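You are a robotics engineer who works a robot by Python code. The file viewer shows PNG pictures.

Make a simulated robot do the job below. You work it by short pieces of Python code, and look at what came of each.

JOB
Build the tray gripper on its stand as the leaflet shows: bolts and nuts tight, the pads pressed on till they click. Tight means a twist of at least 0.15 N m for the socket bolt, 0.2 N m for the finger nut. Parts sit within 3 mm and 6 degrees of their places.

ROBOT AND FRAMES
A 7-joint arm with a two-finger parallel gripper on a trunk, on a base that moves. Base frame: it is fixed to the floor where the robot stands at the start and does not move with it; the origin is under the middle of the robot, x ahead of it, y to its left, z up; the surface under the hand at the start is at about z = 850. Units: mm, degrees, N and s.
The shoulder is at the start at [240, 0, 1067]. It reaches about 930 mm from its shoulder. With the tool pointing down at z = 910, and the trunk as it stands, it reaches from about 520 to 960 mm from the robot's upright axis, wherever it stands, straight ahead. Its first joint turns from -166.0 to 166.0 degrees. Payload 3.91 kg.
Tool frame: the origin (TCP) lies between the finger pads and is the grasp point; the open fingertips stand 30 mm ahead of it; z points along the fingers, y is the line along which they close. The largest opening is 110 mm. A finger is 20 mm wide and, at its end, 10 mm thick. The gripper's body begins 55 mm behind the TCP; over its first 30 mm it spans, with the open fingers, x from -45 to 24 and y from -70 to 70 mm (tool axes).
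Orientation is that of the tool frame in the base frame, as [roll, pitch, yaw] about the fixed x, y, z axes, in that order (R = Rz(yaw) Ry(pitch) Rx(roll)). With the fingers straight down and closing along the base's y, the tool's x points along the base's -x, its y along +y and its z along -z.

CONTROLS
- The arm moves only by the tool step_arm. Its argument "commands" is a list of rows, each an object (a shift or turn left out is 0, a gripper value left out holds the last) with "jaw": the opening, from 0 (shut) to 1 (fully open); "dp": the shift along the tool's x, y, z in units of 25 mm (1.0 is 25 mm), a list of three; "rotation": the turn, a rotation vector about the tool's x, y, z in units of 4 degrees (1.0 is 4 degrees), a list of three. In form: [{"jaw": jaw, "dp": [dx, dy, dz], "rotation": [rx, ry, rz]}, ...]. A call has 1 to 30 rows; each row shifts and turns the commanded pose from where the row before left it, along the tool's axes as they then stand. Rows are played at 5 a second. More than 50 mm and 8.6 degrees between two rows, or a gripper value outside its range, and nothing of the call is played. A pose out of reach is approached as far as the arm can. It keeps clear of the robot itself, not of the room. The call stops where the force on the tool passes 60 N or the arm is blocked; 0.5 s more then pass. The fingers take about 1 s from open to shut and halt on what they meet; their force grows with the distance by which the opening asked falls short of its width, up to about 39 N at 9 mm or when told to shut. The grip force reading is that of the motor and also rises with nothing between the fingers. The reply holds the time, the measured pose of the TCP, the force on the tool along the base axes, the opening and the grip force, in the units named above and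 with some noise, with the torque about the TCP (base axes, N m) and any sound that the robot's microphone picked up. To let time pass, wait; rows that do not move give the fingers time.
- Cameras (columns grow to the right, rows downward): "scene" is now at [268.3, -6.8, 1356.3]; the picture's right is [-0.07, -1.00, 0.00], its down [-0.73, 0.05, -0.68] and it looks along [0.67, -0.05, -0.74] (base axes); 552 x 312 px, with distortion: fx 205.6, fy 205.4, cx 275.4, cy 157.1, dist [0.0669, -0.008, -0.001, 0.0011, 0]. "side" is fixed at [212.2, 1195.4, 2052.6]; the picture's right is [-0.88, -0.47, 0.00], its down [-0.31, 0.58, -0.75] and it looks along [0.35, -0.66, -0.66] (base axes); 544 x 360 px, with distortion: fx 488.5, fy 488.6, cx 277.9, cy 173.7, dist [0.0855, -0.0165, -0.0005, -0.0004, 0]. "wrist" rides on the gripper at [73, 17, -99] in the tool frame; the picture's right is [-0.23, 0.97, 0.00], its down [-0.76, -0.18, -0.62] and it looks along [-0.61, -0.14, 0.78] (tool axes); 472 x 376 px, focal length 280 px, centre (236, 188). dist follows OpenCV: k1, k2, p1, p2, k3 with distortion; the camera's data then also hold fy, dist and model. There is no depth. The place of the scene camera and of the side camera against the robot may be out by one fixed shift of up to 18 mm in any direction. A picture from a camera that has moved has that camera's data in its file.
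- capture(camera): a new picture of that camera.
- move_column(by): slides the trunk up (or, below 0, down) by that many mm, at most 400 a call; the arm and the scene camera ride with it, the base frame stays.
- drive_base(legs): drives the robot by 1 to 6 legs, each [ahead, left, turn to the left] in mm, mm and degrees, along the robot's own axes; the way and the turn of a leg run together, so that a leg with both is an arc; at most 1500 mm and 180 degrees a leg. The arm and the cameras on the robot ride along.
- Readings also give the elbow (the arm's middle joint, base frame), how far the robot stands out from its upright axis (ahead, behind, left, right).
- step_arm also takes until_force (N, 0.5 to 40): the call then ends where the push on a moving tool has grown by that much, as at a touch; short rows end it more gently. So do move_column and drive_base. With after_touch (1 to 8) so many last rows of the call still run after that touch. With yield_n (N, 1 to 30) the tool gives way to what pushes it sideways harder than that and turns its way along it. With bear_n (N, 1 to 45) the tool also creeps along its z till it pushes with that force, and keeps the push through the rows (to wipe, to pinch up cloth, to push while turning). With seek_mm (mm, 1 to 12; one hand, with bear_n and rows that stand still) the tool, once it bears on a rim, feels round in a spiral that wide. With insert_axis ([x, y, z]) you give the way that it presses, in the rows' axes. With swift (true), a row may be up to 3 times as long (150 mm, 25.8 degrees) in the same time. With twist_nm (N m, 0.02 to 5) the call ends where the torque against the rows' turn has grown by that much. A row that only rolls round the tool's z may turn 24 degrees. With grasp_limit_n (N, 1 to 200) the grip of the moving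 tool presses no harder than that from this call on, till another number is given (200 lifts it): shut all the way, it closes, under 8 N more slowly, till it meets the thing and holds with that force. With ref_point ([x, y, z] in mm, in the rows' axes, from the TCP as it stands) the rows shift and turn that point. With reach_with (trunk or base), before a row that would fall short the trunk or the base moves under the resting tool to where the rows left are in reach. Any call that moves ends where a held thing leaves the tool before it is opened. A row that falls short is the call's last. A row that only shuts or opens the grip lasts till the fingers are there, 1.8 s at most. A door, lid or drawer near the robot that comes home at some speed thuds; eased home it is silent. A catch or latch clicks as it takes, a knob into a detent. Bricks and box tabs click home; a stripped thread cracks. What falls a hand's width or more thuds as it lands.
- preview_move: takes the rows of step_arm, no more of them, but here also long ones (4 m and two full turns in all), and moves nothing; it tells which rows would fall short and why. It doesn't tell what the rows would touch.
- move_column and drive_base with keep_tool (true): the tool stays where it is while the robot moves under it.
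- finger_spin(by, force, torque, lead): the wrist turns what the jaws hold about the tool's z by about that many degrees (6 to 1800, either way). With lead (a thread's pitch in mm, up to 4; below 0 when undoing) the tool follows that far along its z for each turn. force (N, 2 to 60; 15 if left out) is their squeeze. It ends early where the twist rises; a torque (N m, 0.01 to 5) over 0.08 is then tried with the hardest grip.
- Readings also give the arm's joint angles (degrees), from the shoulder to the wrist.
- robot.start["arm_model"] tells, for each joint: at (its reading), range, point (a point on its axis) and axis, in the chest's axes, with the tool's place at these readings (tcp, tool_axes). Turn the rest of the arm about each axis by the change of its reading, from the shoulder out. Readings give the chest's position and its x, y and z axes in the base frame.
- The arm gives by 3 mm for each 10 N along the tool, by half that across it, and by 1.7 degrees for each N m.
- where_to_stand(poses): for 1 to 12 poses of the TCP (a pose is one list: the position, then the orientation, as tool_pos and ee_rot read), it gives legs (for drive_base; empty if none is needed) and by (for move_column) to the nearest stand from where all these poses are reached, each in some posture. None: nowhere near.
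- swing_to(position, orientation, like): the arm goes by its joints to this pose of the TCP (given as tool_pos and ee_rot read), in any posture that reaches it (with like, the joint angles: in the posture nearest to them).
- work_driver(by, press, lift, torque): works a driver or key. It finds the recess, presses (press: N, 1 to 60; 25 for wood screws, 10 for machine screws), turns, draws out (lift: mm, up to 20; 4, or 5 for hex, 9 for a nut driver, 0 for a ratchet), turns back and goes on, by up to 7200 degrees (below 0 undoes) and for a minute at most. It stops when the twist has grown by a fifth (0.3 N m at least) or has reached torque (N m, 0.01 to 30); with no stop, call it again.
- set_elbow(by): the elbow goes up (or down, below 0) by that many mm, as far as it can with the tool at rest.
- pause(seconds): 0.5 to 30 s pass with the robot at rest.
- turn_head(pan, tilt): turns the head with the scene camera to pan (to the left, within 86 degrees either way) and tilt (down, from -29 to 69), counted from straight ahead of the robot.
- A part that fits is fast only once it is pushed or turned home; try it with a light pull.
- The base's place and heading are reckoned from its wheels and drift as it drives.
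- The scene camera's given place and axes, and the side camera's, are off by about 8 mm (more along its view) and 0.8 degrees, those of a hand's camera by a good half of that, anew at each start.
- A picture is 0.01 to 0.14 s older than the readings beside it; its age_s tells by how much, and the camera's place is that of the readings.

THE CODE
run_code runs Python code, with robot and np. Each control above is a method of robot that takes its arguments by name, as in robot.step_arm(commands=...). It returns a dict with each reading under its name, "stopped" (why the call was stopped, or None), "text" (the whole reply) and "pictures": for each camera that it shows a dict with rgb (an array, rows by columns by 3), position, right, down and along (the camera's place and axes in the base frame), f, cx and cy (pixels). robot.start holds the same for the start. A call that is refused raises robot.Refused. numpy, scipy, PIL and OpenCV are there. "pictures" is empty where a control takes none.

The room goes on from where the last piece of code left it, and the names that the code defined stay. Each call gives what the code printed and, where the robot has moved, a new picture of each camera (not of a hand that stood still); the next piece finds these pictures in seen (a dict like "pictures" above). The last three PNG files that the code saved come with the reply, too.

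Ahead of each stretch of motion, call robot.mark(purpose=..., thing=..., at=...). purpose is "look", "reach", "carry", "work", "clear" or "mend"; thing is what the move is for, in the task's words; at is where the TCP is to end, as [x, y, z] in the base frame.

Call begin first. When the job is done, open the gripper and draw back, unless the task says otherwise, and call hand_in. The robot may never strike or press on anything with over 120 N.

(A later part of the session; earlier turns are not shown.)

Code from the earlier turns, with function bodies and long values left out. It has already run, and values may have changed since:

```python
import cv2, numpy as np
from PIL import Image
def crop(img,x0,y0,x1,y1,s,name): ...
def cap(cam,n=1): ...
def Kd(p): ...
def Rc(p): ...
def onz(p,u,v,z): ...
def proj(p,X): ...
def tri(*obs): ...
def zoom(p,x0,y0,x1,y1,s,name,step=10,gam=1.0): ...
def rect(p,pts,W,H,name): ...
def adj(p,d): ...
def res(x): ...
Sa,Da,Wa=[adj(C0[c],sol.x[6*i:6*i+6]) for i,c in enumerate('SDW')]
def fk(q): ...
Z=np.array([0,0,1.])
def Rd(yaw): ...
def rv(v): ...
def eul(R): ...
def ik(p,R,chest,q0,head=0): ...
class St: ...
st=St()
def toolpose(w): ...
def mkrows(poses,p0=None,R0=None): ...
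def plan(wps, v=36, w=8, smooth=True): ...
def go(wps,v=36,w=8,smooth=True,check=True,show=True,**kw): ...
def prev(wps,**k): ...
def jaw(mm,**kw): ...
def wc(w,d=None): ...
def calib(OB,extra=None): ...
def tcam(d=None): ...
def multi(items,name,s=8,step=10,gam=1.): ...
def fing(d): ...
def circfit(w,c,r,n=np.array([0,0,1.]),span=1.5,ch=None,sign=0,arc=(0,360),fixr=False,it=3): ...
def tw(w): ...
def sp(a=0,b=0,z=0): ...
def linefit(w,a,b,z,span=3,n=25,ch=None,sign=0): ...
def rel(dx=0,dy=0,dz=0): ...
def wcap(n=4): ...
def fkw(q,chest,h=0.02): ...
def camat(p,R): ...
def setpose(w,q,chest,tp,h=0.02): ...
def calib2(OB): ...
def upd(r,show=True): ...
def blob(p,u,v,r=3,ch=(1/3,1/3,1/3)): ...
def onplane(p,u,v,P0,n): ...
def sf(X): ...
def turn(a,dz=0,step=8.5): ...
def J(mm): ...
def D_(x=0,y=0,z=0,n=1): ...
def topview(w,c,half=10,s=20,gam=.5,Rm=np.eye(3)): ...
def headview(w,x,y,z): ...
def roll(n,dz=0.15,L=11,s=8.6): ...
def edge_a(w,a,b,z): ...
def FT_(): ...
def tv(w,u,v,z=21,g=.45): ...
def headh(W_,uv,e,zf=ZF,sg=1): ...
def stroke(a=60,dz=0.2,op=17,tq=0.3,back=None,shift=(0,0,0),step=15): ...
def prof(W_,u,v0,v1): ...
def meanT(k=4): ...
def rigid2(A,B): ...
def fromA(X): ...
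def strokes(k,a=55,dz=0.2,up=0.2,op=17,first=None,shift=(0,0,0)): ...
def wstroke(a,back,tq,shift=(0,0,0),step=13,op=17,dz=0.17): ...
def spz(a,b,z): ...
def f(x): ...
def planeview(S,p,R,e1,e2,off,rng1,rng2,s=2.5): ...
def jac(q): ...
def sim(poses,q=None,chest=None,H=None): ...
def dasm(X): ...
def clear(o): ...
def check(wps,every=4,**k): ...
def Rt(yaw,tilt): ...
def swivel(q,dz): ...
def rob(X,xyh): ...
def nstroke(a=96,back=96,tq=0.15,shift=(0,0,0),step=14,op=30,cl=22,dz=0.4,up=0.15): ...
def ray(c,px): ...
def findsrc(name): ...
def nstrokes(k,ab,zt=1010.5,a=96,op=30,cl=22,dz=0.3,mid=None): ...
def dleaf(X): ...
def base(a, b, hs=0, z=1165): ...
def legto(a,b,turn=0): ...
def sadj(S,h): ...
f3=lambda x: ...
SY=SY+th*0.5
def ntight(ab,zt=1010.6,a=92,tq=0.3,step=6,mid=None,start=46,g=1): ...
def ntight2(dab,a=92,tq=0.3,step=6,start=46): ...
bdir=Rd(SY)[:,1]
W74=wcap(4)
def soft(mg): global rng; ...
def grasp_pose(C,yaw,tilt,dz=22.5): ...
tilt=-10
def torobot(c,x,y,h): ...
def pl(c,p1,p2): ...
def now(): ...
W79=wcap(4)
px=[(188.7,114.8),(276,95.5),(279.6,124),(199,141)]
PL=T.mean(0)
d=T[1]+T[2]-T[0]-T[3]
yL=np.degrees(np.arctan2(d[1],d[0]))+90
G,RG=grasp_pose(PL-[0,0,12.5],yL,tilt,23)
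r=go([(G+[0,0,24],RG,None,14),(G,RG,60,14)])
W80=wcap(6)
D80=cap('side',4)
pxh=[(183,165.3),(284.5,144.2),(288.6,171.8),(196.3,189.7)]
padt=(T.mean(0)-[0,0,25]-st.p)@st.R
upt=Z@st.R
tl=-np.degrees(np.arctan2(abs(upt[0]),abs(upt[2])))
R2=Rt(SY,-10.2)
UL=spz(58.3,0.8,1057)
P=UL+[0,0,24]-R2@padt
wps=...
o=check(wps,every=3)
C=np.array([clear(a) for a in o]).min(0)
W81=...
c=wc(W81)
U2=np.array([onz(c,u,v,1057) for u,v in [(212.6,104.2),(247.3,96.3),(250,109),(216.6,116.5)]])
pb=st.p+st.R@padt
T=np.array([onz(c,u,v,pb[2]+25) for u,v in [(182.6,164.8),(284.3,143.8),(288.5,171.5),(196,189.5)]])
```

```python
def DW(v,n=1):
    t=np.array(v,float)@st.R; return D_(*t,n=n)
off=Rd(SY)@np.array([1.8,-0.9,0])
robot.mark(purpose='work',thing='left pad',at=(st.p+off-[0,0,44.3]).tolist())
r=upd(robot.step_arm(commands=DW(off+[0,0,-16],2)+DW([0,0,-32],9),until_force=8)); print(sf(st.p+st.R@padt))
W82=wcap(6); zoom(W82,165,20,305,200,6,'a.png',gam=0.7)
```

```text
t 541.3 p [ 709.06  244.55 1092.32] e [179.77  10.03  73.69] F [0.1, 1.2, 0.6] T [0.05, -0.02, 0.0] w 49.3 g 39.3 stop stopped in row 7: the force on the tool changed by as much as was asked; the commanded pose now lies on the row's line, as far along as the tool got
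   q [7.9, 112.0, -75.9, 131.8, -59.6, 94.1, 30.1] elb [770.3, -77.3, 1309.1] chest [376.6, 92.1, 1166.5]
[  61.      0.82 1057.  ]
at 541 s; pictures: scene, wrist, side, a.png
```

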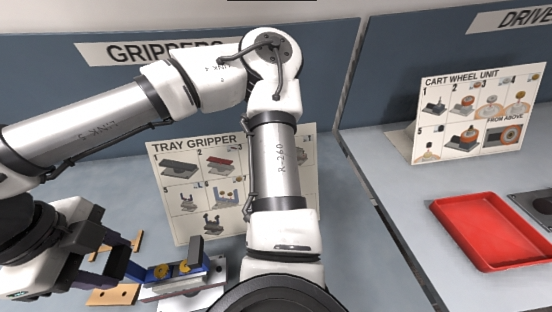

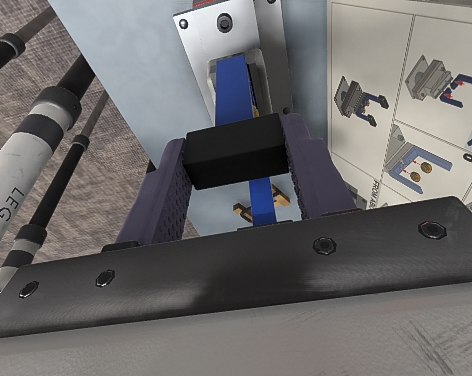

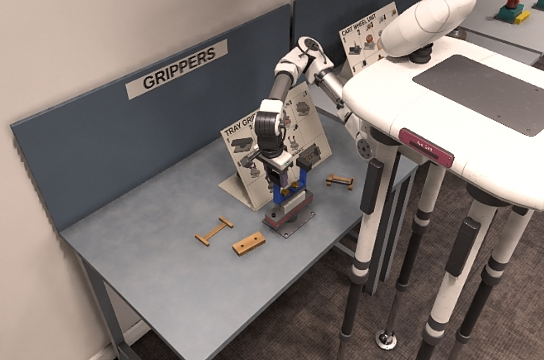

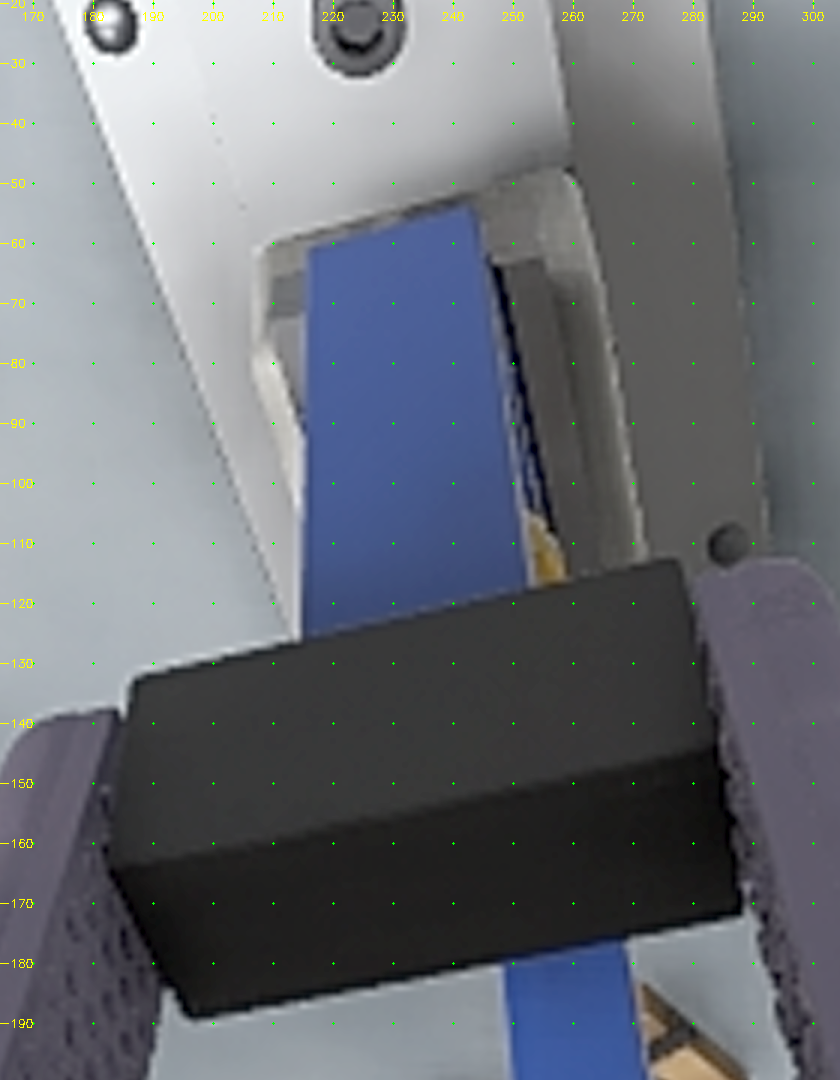

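```python
c=wc(W82); B1=np.array([onz(c,215.8,60.7,967.5),onz(c,243.2,53.3,967.5)]); print('base',sf(B1).round(2))
adir=Rd(SY)[:,0]
print('edge',[sf(onplane(c,u,v,B1.mean(0)-adir*0.3,adir)).round(2) for u,v in [(214.8,124),(252.6,116)]])
pb=st.p+st.R@padt
T=np.array([onz(c,u,v,1082) for u,v in [(182.6,164.8),(284.3,143.8),(288.5,171.5),(196,189.5)]]); print(sf(T).round(2),sf(T.mean(0)))
print('pad bottom edge',sf(onz(c,186.6,132.4,1057)),sf(onz(c,278,112,1057)))
# right pad as seated, for comparison
c=wc(W74); T=np.array([onz(c,u,v,1064.2) for u,v in [(200.5,127),(243.6,116.8),(229,209)]]); print(sf(T).round(2),sf(onz(c,289.5,96,989.5)))
print([sf(onplane(c,u,v,spz(0,-10.5,0),bdir)).round(2) for u,v in [(224.6,98),(239.6,95)]])
zoom(W74,200,70,260,130,12,'a.png',step=5)
```

```text
base [[ 65.48  -9.66 967.5 ]
 [ 65.69  11.39 967.5 ]]
edge [array([  65.28,   -9.47, 1047.81]), array([  65.28,   11.93, 1048.27])]
[[  70.15  -23.31 1082.  ]
 [  70.17   24.53 1082.  ]
 [  52.26   24.7  1082.  ]
 [  52.04  -23.07 1082.  ]] [  61.16    0.71 1082.  ]
pad bottom edge [  70.18  -23.42 1057.  ] [  70.16   25.2  1057.  ]
[[ -69.75  -25.05 1064.2 ]
 [ -51.2   -25.31 1064.2 ]
 [ -69.65   22.61 1064.2 ]] [-24.82  -0.05 989.5 ]
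[array([-66.02, -10.5 , 994.88]), array([-56.13, -10.5 , 995.83])]
at 541 s; pictures: a.png
```

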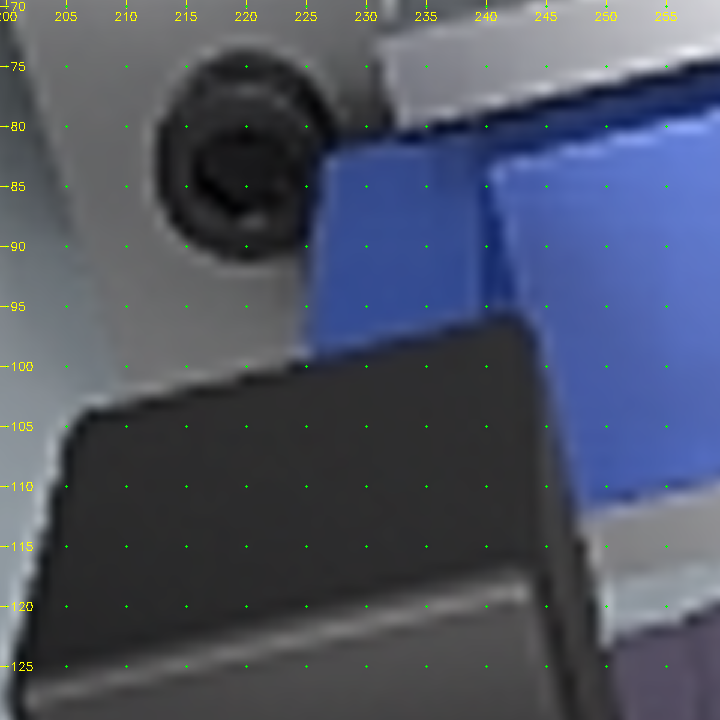

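```python
dn=(-Z)@st.R
r=upd(robot.step_arm(commands=[{}]*4,bear_n=12,seek_mm=2,insert_axis=dn.tolist())); print(sf(st.p+st.R@padt)); print(r['text'])
W83=wcap(6); zoom(W83,165,20,305,200,6,'a.png',gam=0.7)
```

```text
t 546.0 p [ 710.14  245.14 1076.33] e [179.83  10.25  73.54] F [0.2, -0.6, 0.5] T [0.06, 0.01, 0.01] w 49.3 g 38.6 stop stopped in row 4: it sank and bears again, or is held from two sides; the commanded pose is now the measured one
   q [7.3, 111.3, -78.5, 132.4, -61.6, 92.7, 30.6] elb [776.9, -75.4, 1302.6] chest [376.5, 91.9, 1166.3] mean force: [2.73, 1.14, 6.05] the tool went since the first touch: [1.1, 0.7, -16.2] heard: snap
[  61.73    1.65 1041.03]
t: 546.0
tool_pos: [710.3, 245.5, 1075.1]
ee_rot: [179.8, 10.3, 73.5]
contact_force: [0.2, -0.6, 0.5]
mean force: [2.73, 1.14, 6.05]
ft_torque: [0.06, 0.01, 0.01]
width: 49.3
grip_force: 38.6
joint angles: [7.3, 111.3, -78.5, 132.4, -61.6, 92.7, 30.6]
elbow: [776.9, -75.4, 1302.6]
joints allow a turn about the tool's z of: [140.0, -210.0]
the tool went since the first touch: [1.1, 0.7, -16.2]
trunk travel left (down, up): [-680.0, 2.0]
robot x, y, heading: [250.7, 147.5, -21.7]
stands out: [652.0, 340.0, 386.0, 340.0]
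chest position: [376.5, 91.9, 1166.3]
chest axes: [[0.929, -0.37, 0.0001], [0.37, 0.929, 0.0001], [-0.0001, 0.0, 1.0]]
head pan, tilt: [-3.9, 47.4]
heard: snap
stopped in row 4: it sank and bears again, or is held from two sides; the commanded pose is now the measured one
at 546 s; pictures: scene, wrist, side, a.png
```

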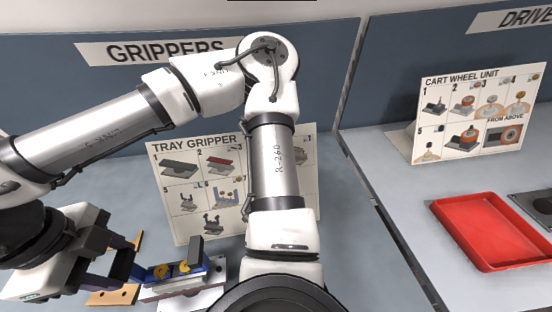

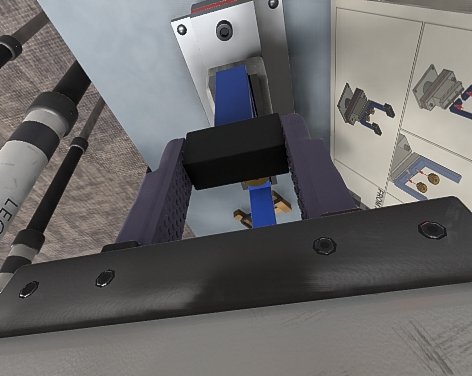

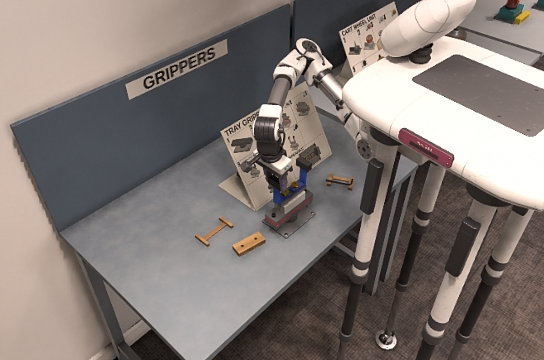

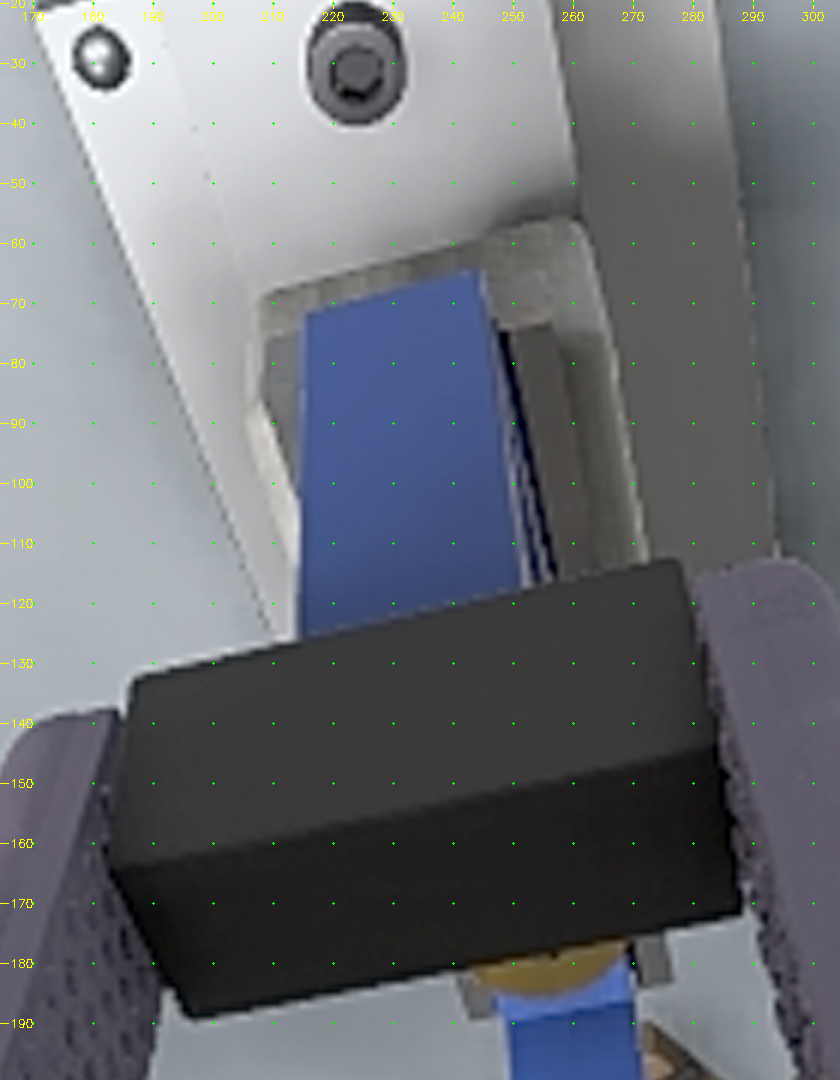

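```python
r=upd(robot.step_arm(commands=DW([0,0,-4.5],3)+[{}]*2)); print(sf(st.p+st.R@padt))
r=upd(robot.step_arm(commands=DW([0,0,6.3],3)+[{}]*2)); print(sf(st.p+st.R@padt))
W84=wcap(6); zoom(W84,165,20,305,200,6,'a.png',gam=0.7)
```

```text
t 547.0 p [ 710.25  245.11 1076.26] e [179.82  10.29  73.55] F [1.3, -2.5, 14.8] T [-0.01, 0.07, 0.06] w 49.3 g 38.9 stop None
   q [7.2, 111.3, -78.7, 132.3, -61.7, 92.7, 30.5] elb [776.9, -75.4, 1302.6] chest [376.0, 91.6, 1166.7] mean force: [1.06, -1.88, 14.31]
[  61.72    1.77 1040.96]
t 548.1 p [ 710.32  245.13 1076.36] e [179.91  10.24  73.58] F [-1.0, 1.2, -6.7] T [0.1, -0.01, 0.0] w 49.3 g 38.8 stop None
   q [7.4, 111.4, -78.5, 132.4, -61.5, 92.6, 30.5] elb [778.1, -76.0, 1303.1] chest [376.8, 92.1, 1166.3] mean force: [-0.72, 0.31, -5.84]
[  61.78    1.78 1041.06]
at 548 s; pictures: scene, wrist, side, a.png
```

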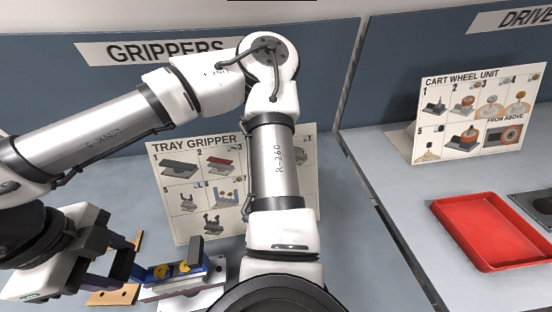

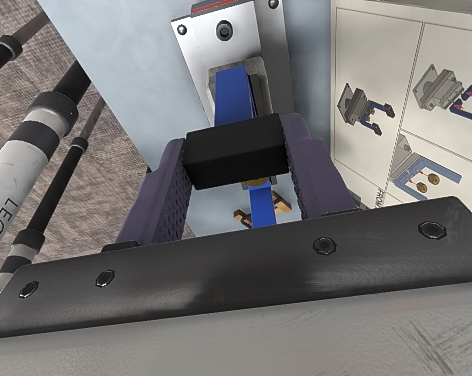

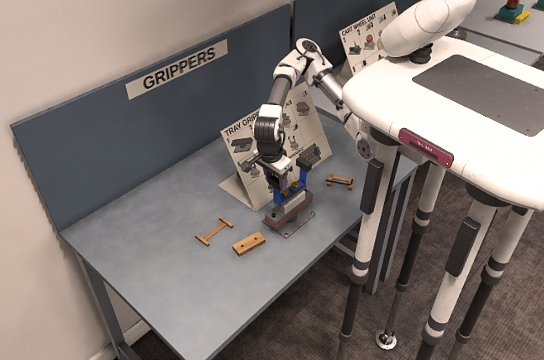

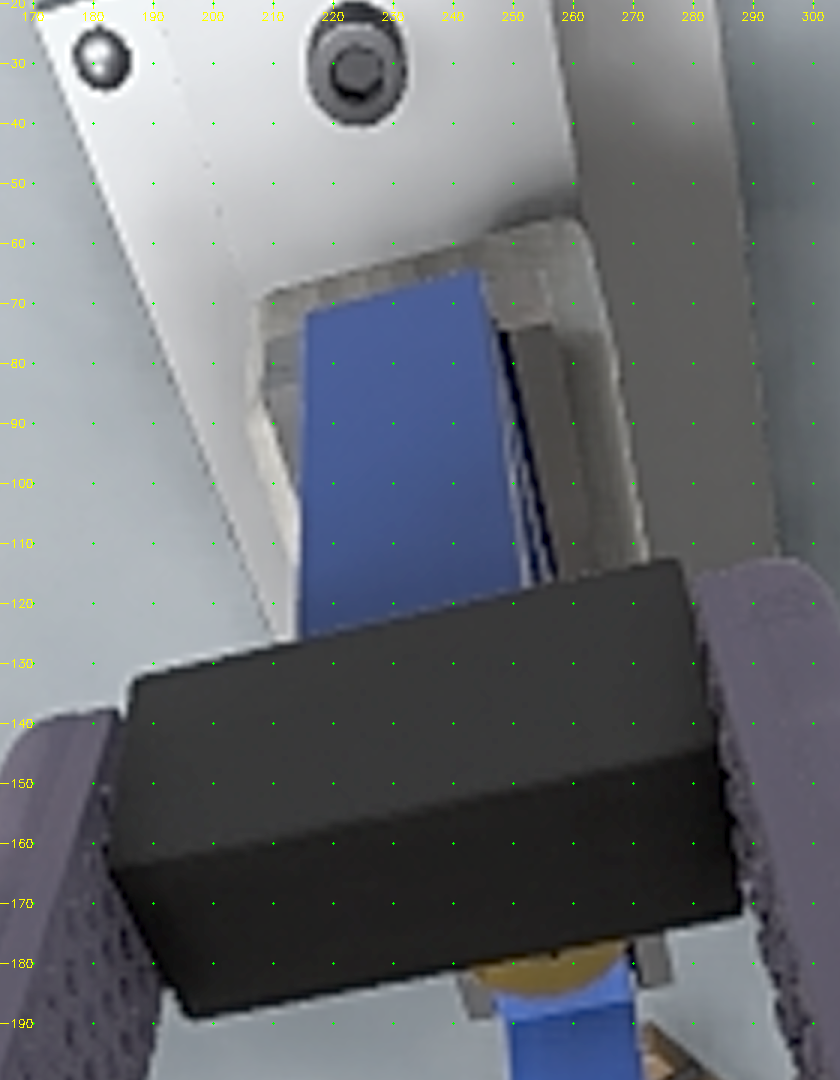

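```python
P=spz(95,5,1200)
robot.mark(purpose='clear',thing='left pad',at=P.tolist())
o=check([(st.p+[0,0,45],None,None,22),(P,Rt(SY+5,-4),None,30)]); prev([(st.p+[0,0,45],None,None,22),(P,Rt(SY+5,-4),None,30)])
row=DW([0,0,-1.8]); row[0]['jaw']=66/110; st.jaw=66
rows=row+[{}]*2+mkrows(plan([(st.p+[0,0,45],None,80,22),(P,Rt(SY+5,-4),110,30)]))
r=upd(robot.step_arm(commands=row+J(67)+[{}])); 
if r['width']>58:
    go([(st.p+[0,0,45],None,80,22),(P,Rt(SY+5,-4),110,30)])
W85=wcap(6); S85=cap('scene',6); D85=cap('side',6)
zoom(W85,150,0,330,190,5,'a.png',step=20); zoom(S85,80,200,260,312,7,'b.png',step=20); zoom(D85,180,90,370,270,6,'c.png',step=20)
```

```text
0 [  67.    2. 1082.] [  7. 112. -78. 132. -61.  93.  30.] elb [-223.  156. 1306.] clr [148. 158. 271.  88.   5.] 0.0
4 [  85.    4. 1172.] [  8. 115. -66. 124. -53.  99.  25.] elb [-223.  143. 1332.] clr [177. 199. 284. 143.  77.] 0.0
6 [  95.    5. 1200.] [  7. 116. -63. 121. -52. 101.  22.] elb [-219.  141. 1338.] clr [184. 212. 286. 143. 105.] 0.0
min arm-leaf,hand-leaf,wall,arm-asm,hand-asm [148. 158. 271.  88.   5.]
every row is in reach
t 549.0 p [ 710.15  245.17 1076.19] e [179.92  10.25  73.6 ] F [-1.0, 0.3, -0.2] T [0.02, 0.0, -0.01] w 67.0 g 0.2 stop None
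   q [7.3, 111.3, -78.6, 132.4, -61.6, 92.6, 30.5] elb [778.1, -76.0, 1303.1] chest [376.5, 91.9, 1166.5] mean force: [0.18, 0.02, 0.09]
t 550.9 p [ 721.4   270.06 1199.81] e [-179.99    3.86   78.75] F [0.6, 0.0, 0.3] T [-0.02, 0.01, 0.02] w 109.5 g 0.0 stop None
   q [7.2, 116.1, -63.0, 120.7, -52.3, 100.8, 22.1] elb [760.5, -69.9, 1338.4] chest [376.5, 91.9, 1166.5]
at 551 s; pictures: scene, wrist, side, a.png, b.png, c.png
```

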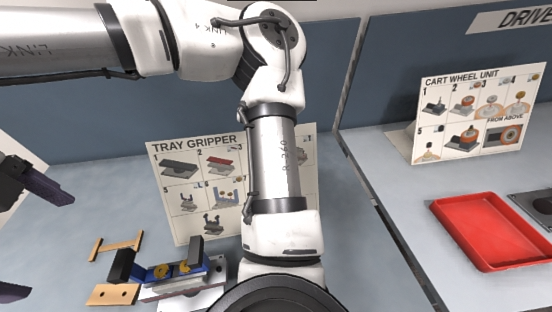

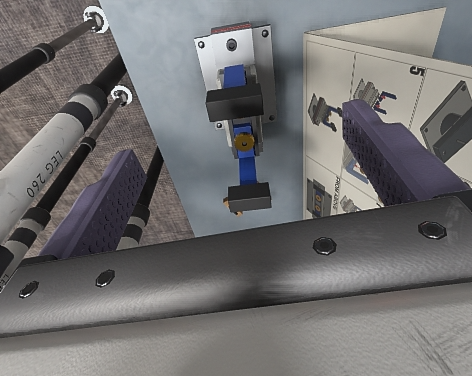

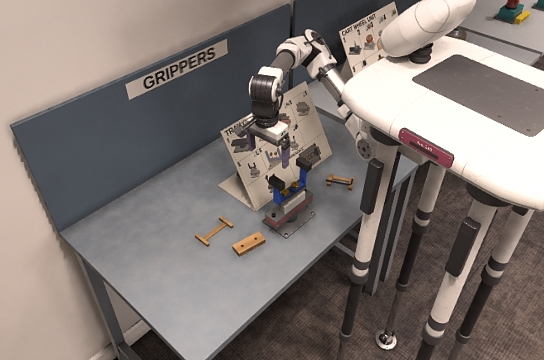

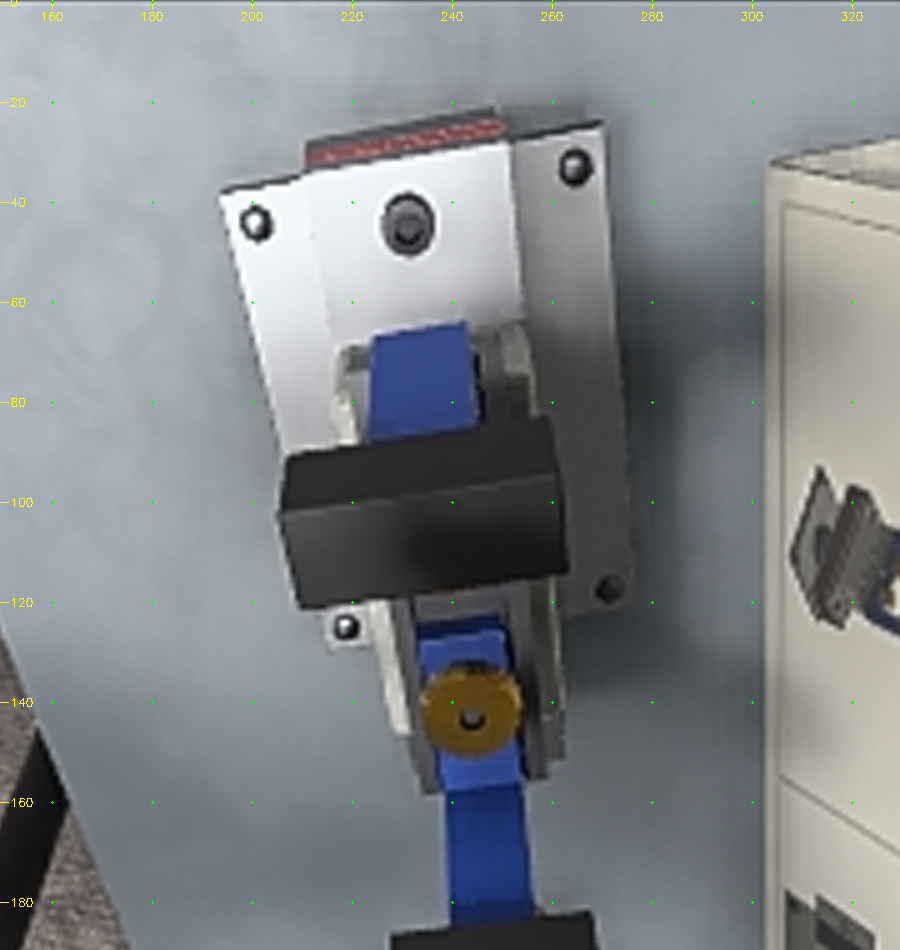

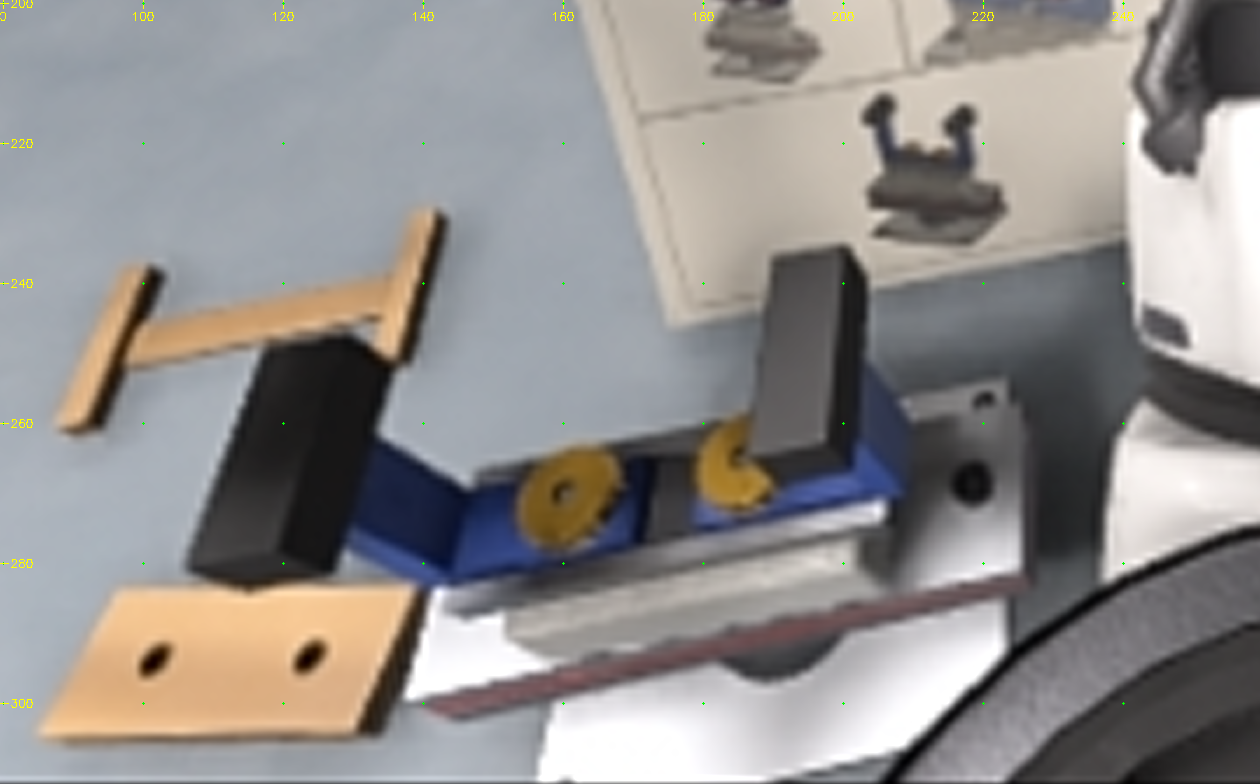

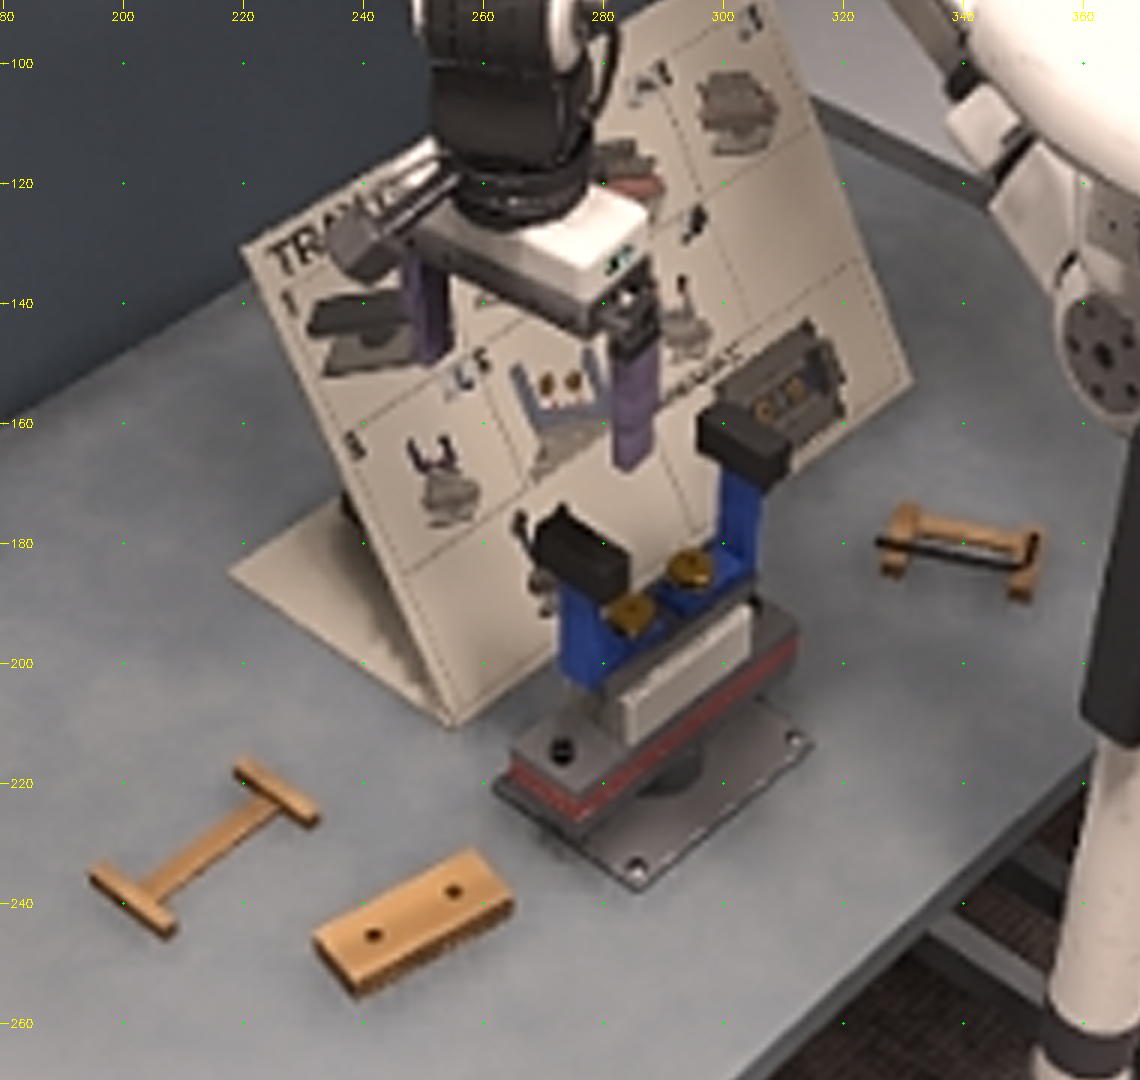

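```python
c=wc(W85); s=sadj(S85,-21.7)
T=np.array([onz(c,u,v,1065.5) for u,v in [(205.2,102),(261.8,94),(263.2,114.2),(209.6,121.5)]]); print('left pad',sf(T).round(1),sf(T.mean(0)))
T=np.array([onz(s,u,v,1065) for u,v in [(190,236),(200.5,234.3),(199.3,263.6),(186.4,265.3)]]); print('right pad',sf(T).round(1),sf(T.mean(0)))
a=Da['rgb'][60:290,150:400]; b=D85['rgb'][60:290,150:400]
Image.fromarray(np.hstack([a,b,(a//2+b//2)]).astype(np.uint8)).resize((1875,575),Image.BICUBIC).save('a.png')
zoom(W85,215,170,285,220,12,'b.png',step=10,gam=.7)
```

```text
left pad [[  70.7  -23.4 1065.5]
 [  70.4   25.6 1065.5]
 [  51.6   25.2 1065.5]
 [  51.8  -23.5 1065.5]] [  61.16    0.98 1065.5 ]
right pad [[ -53.5   29.1 1065. ]
 [ -72.3   28.9 1065. ]
 [ -75.2  -22.1 1065. ]
 [ -54.1  -20.9 1065. ]] [ -63.76    3.75 1065.  ]
at 551 s; pictures: a.png, b.png
```

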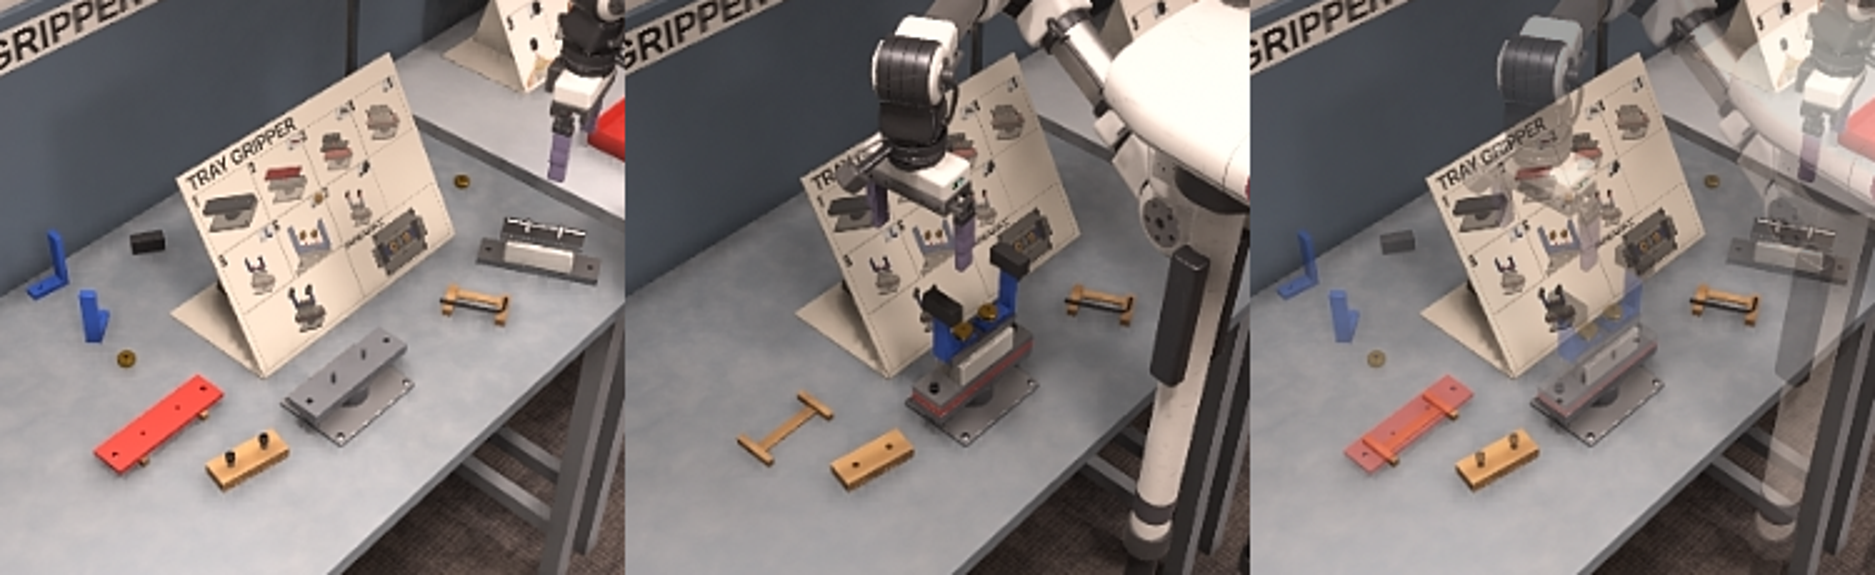

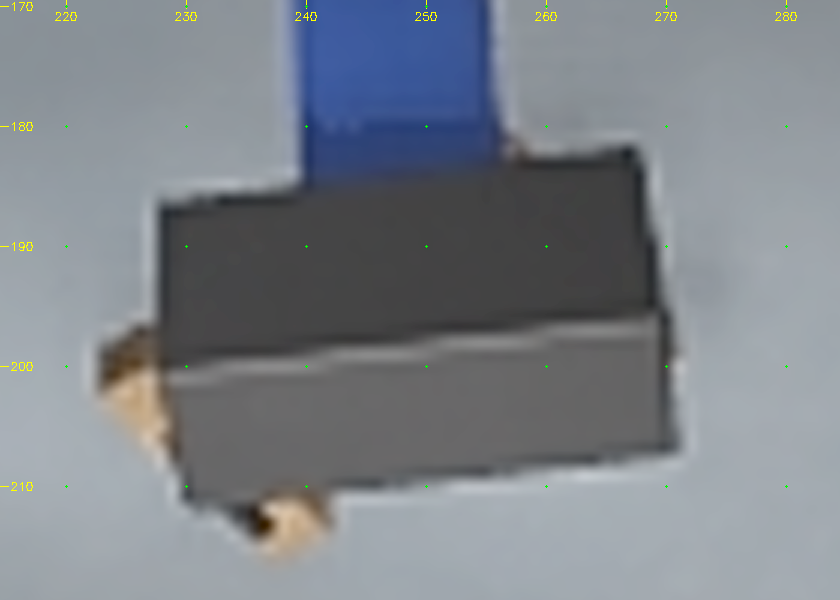

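Request:
hand_in()

```text
Handed in.
```

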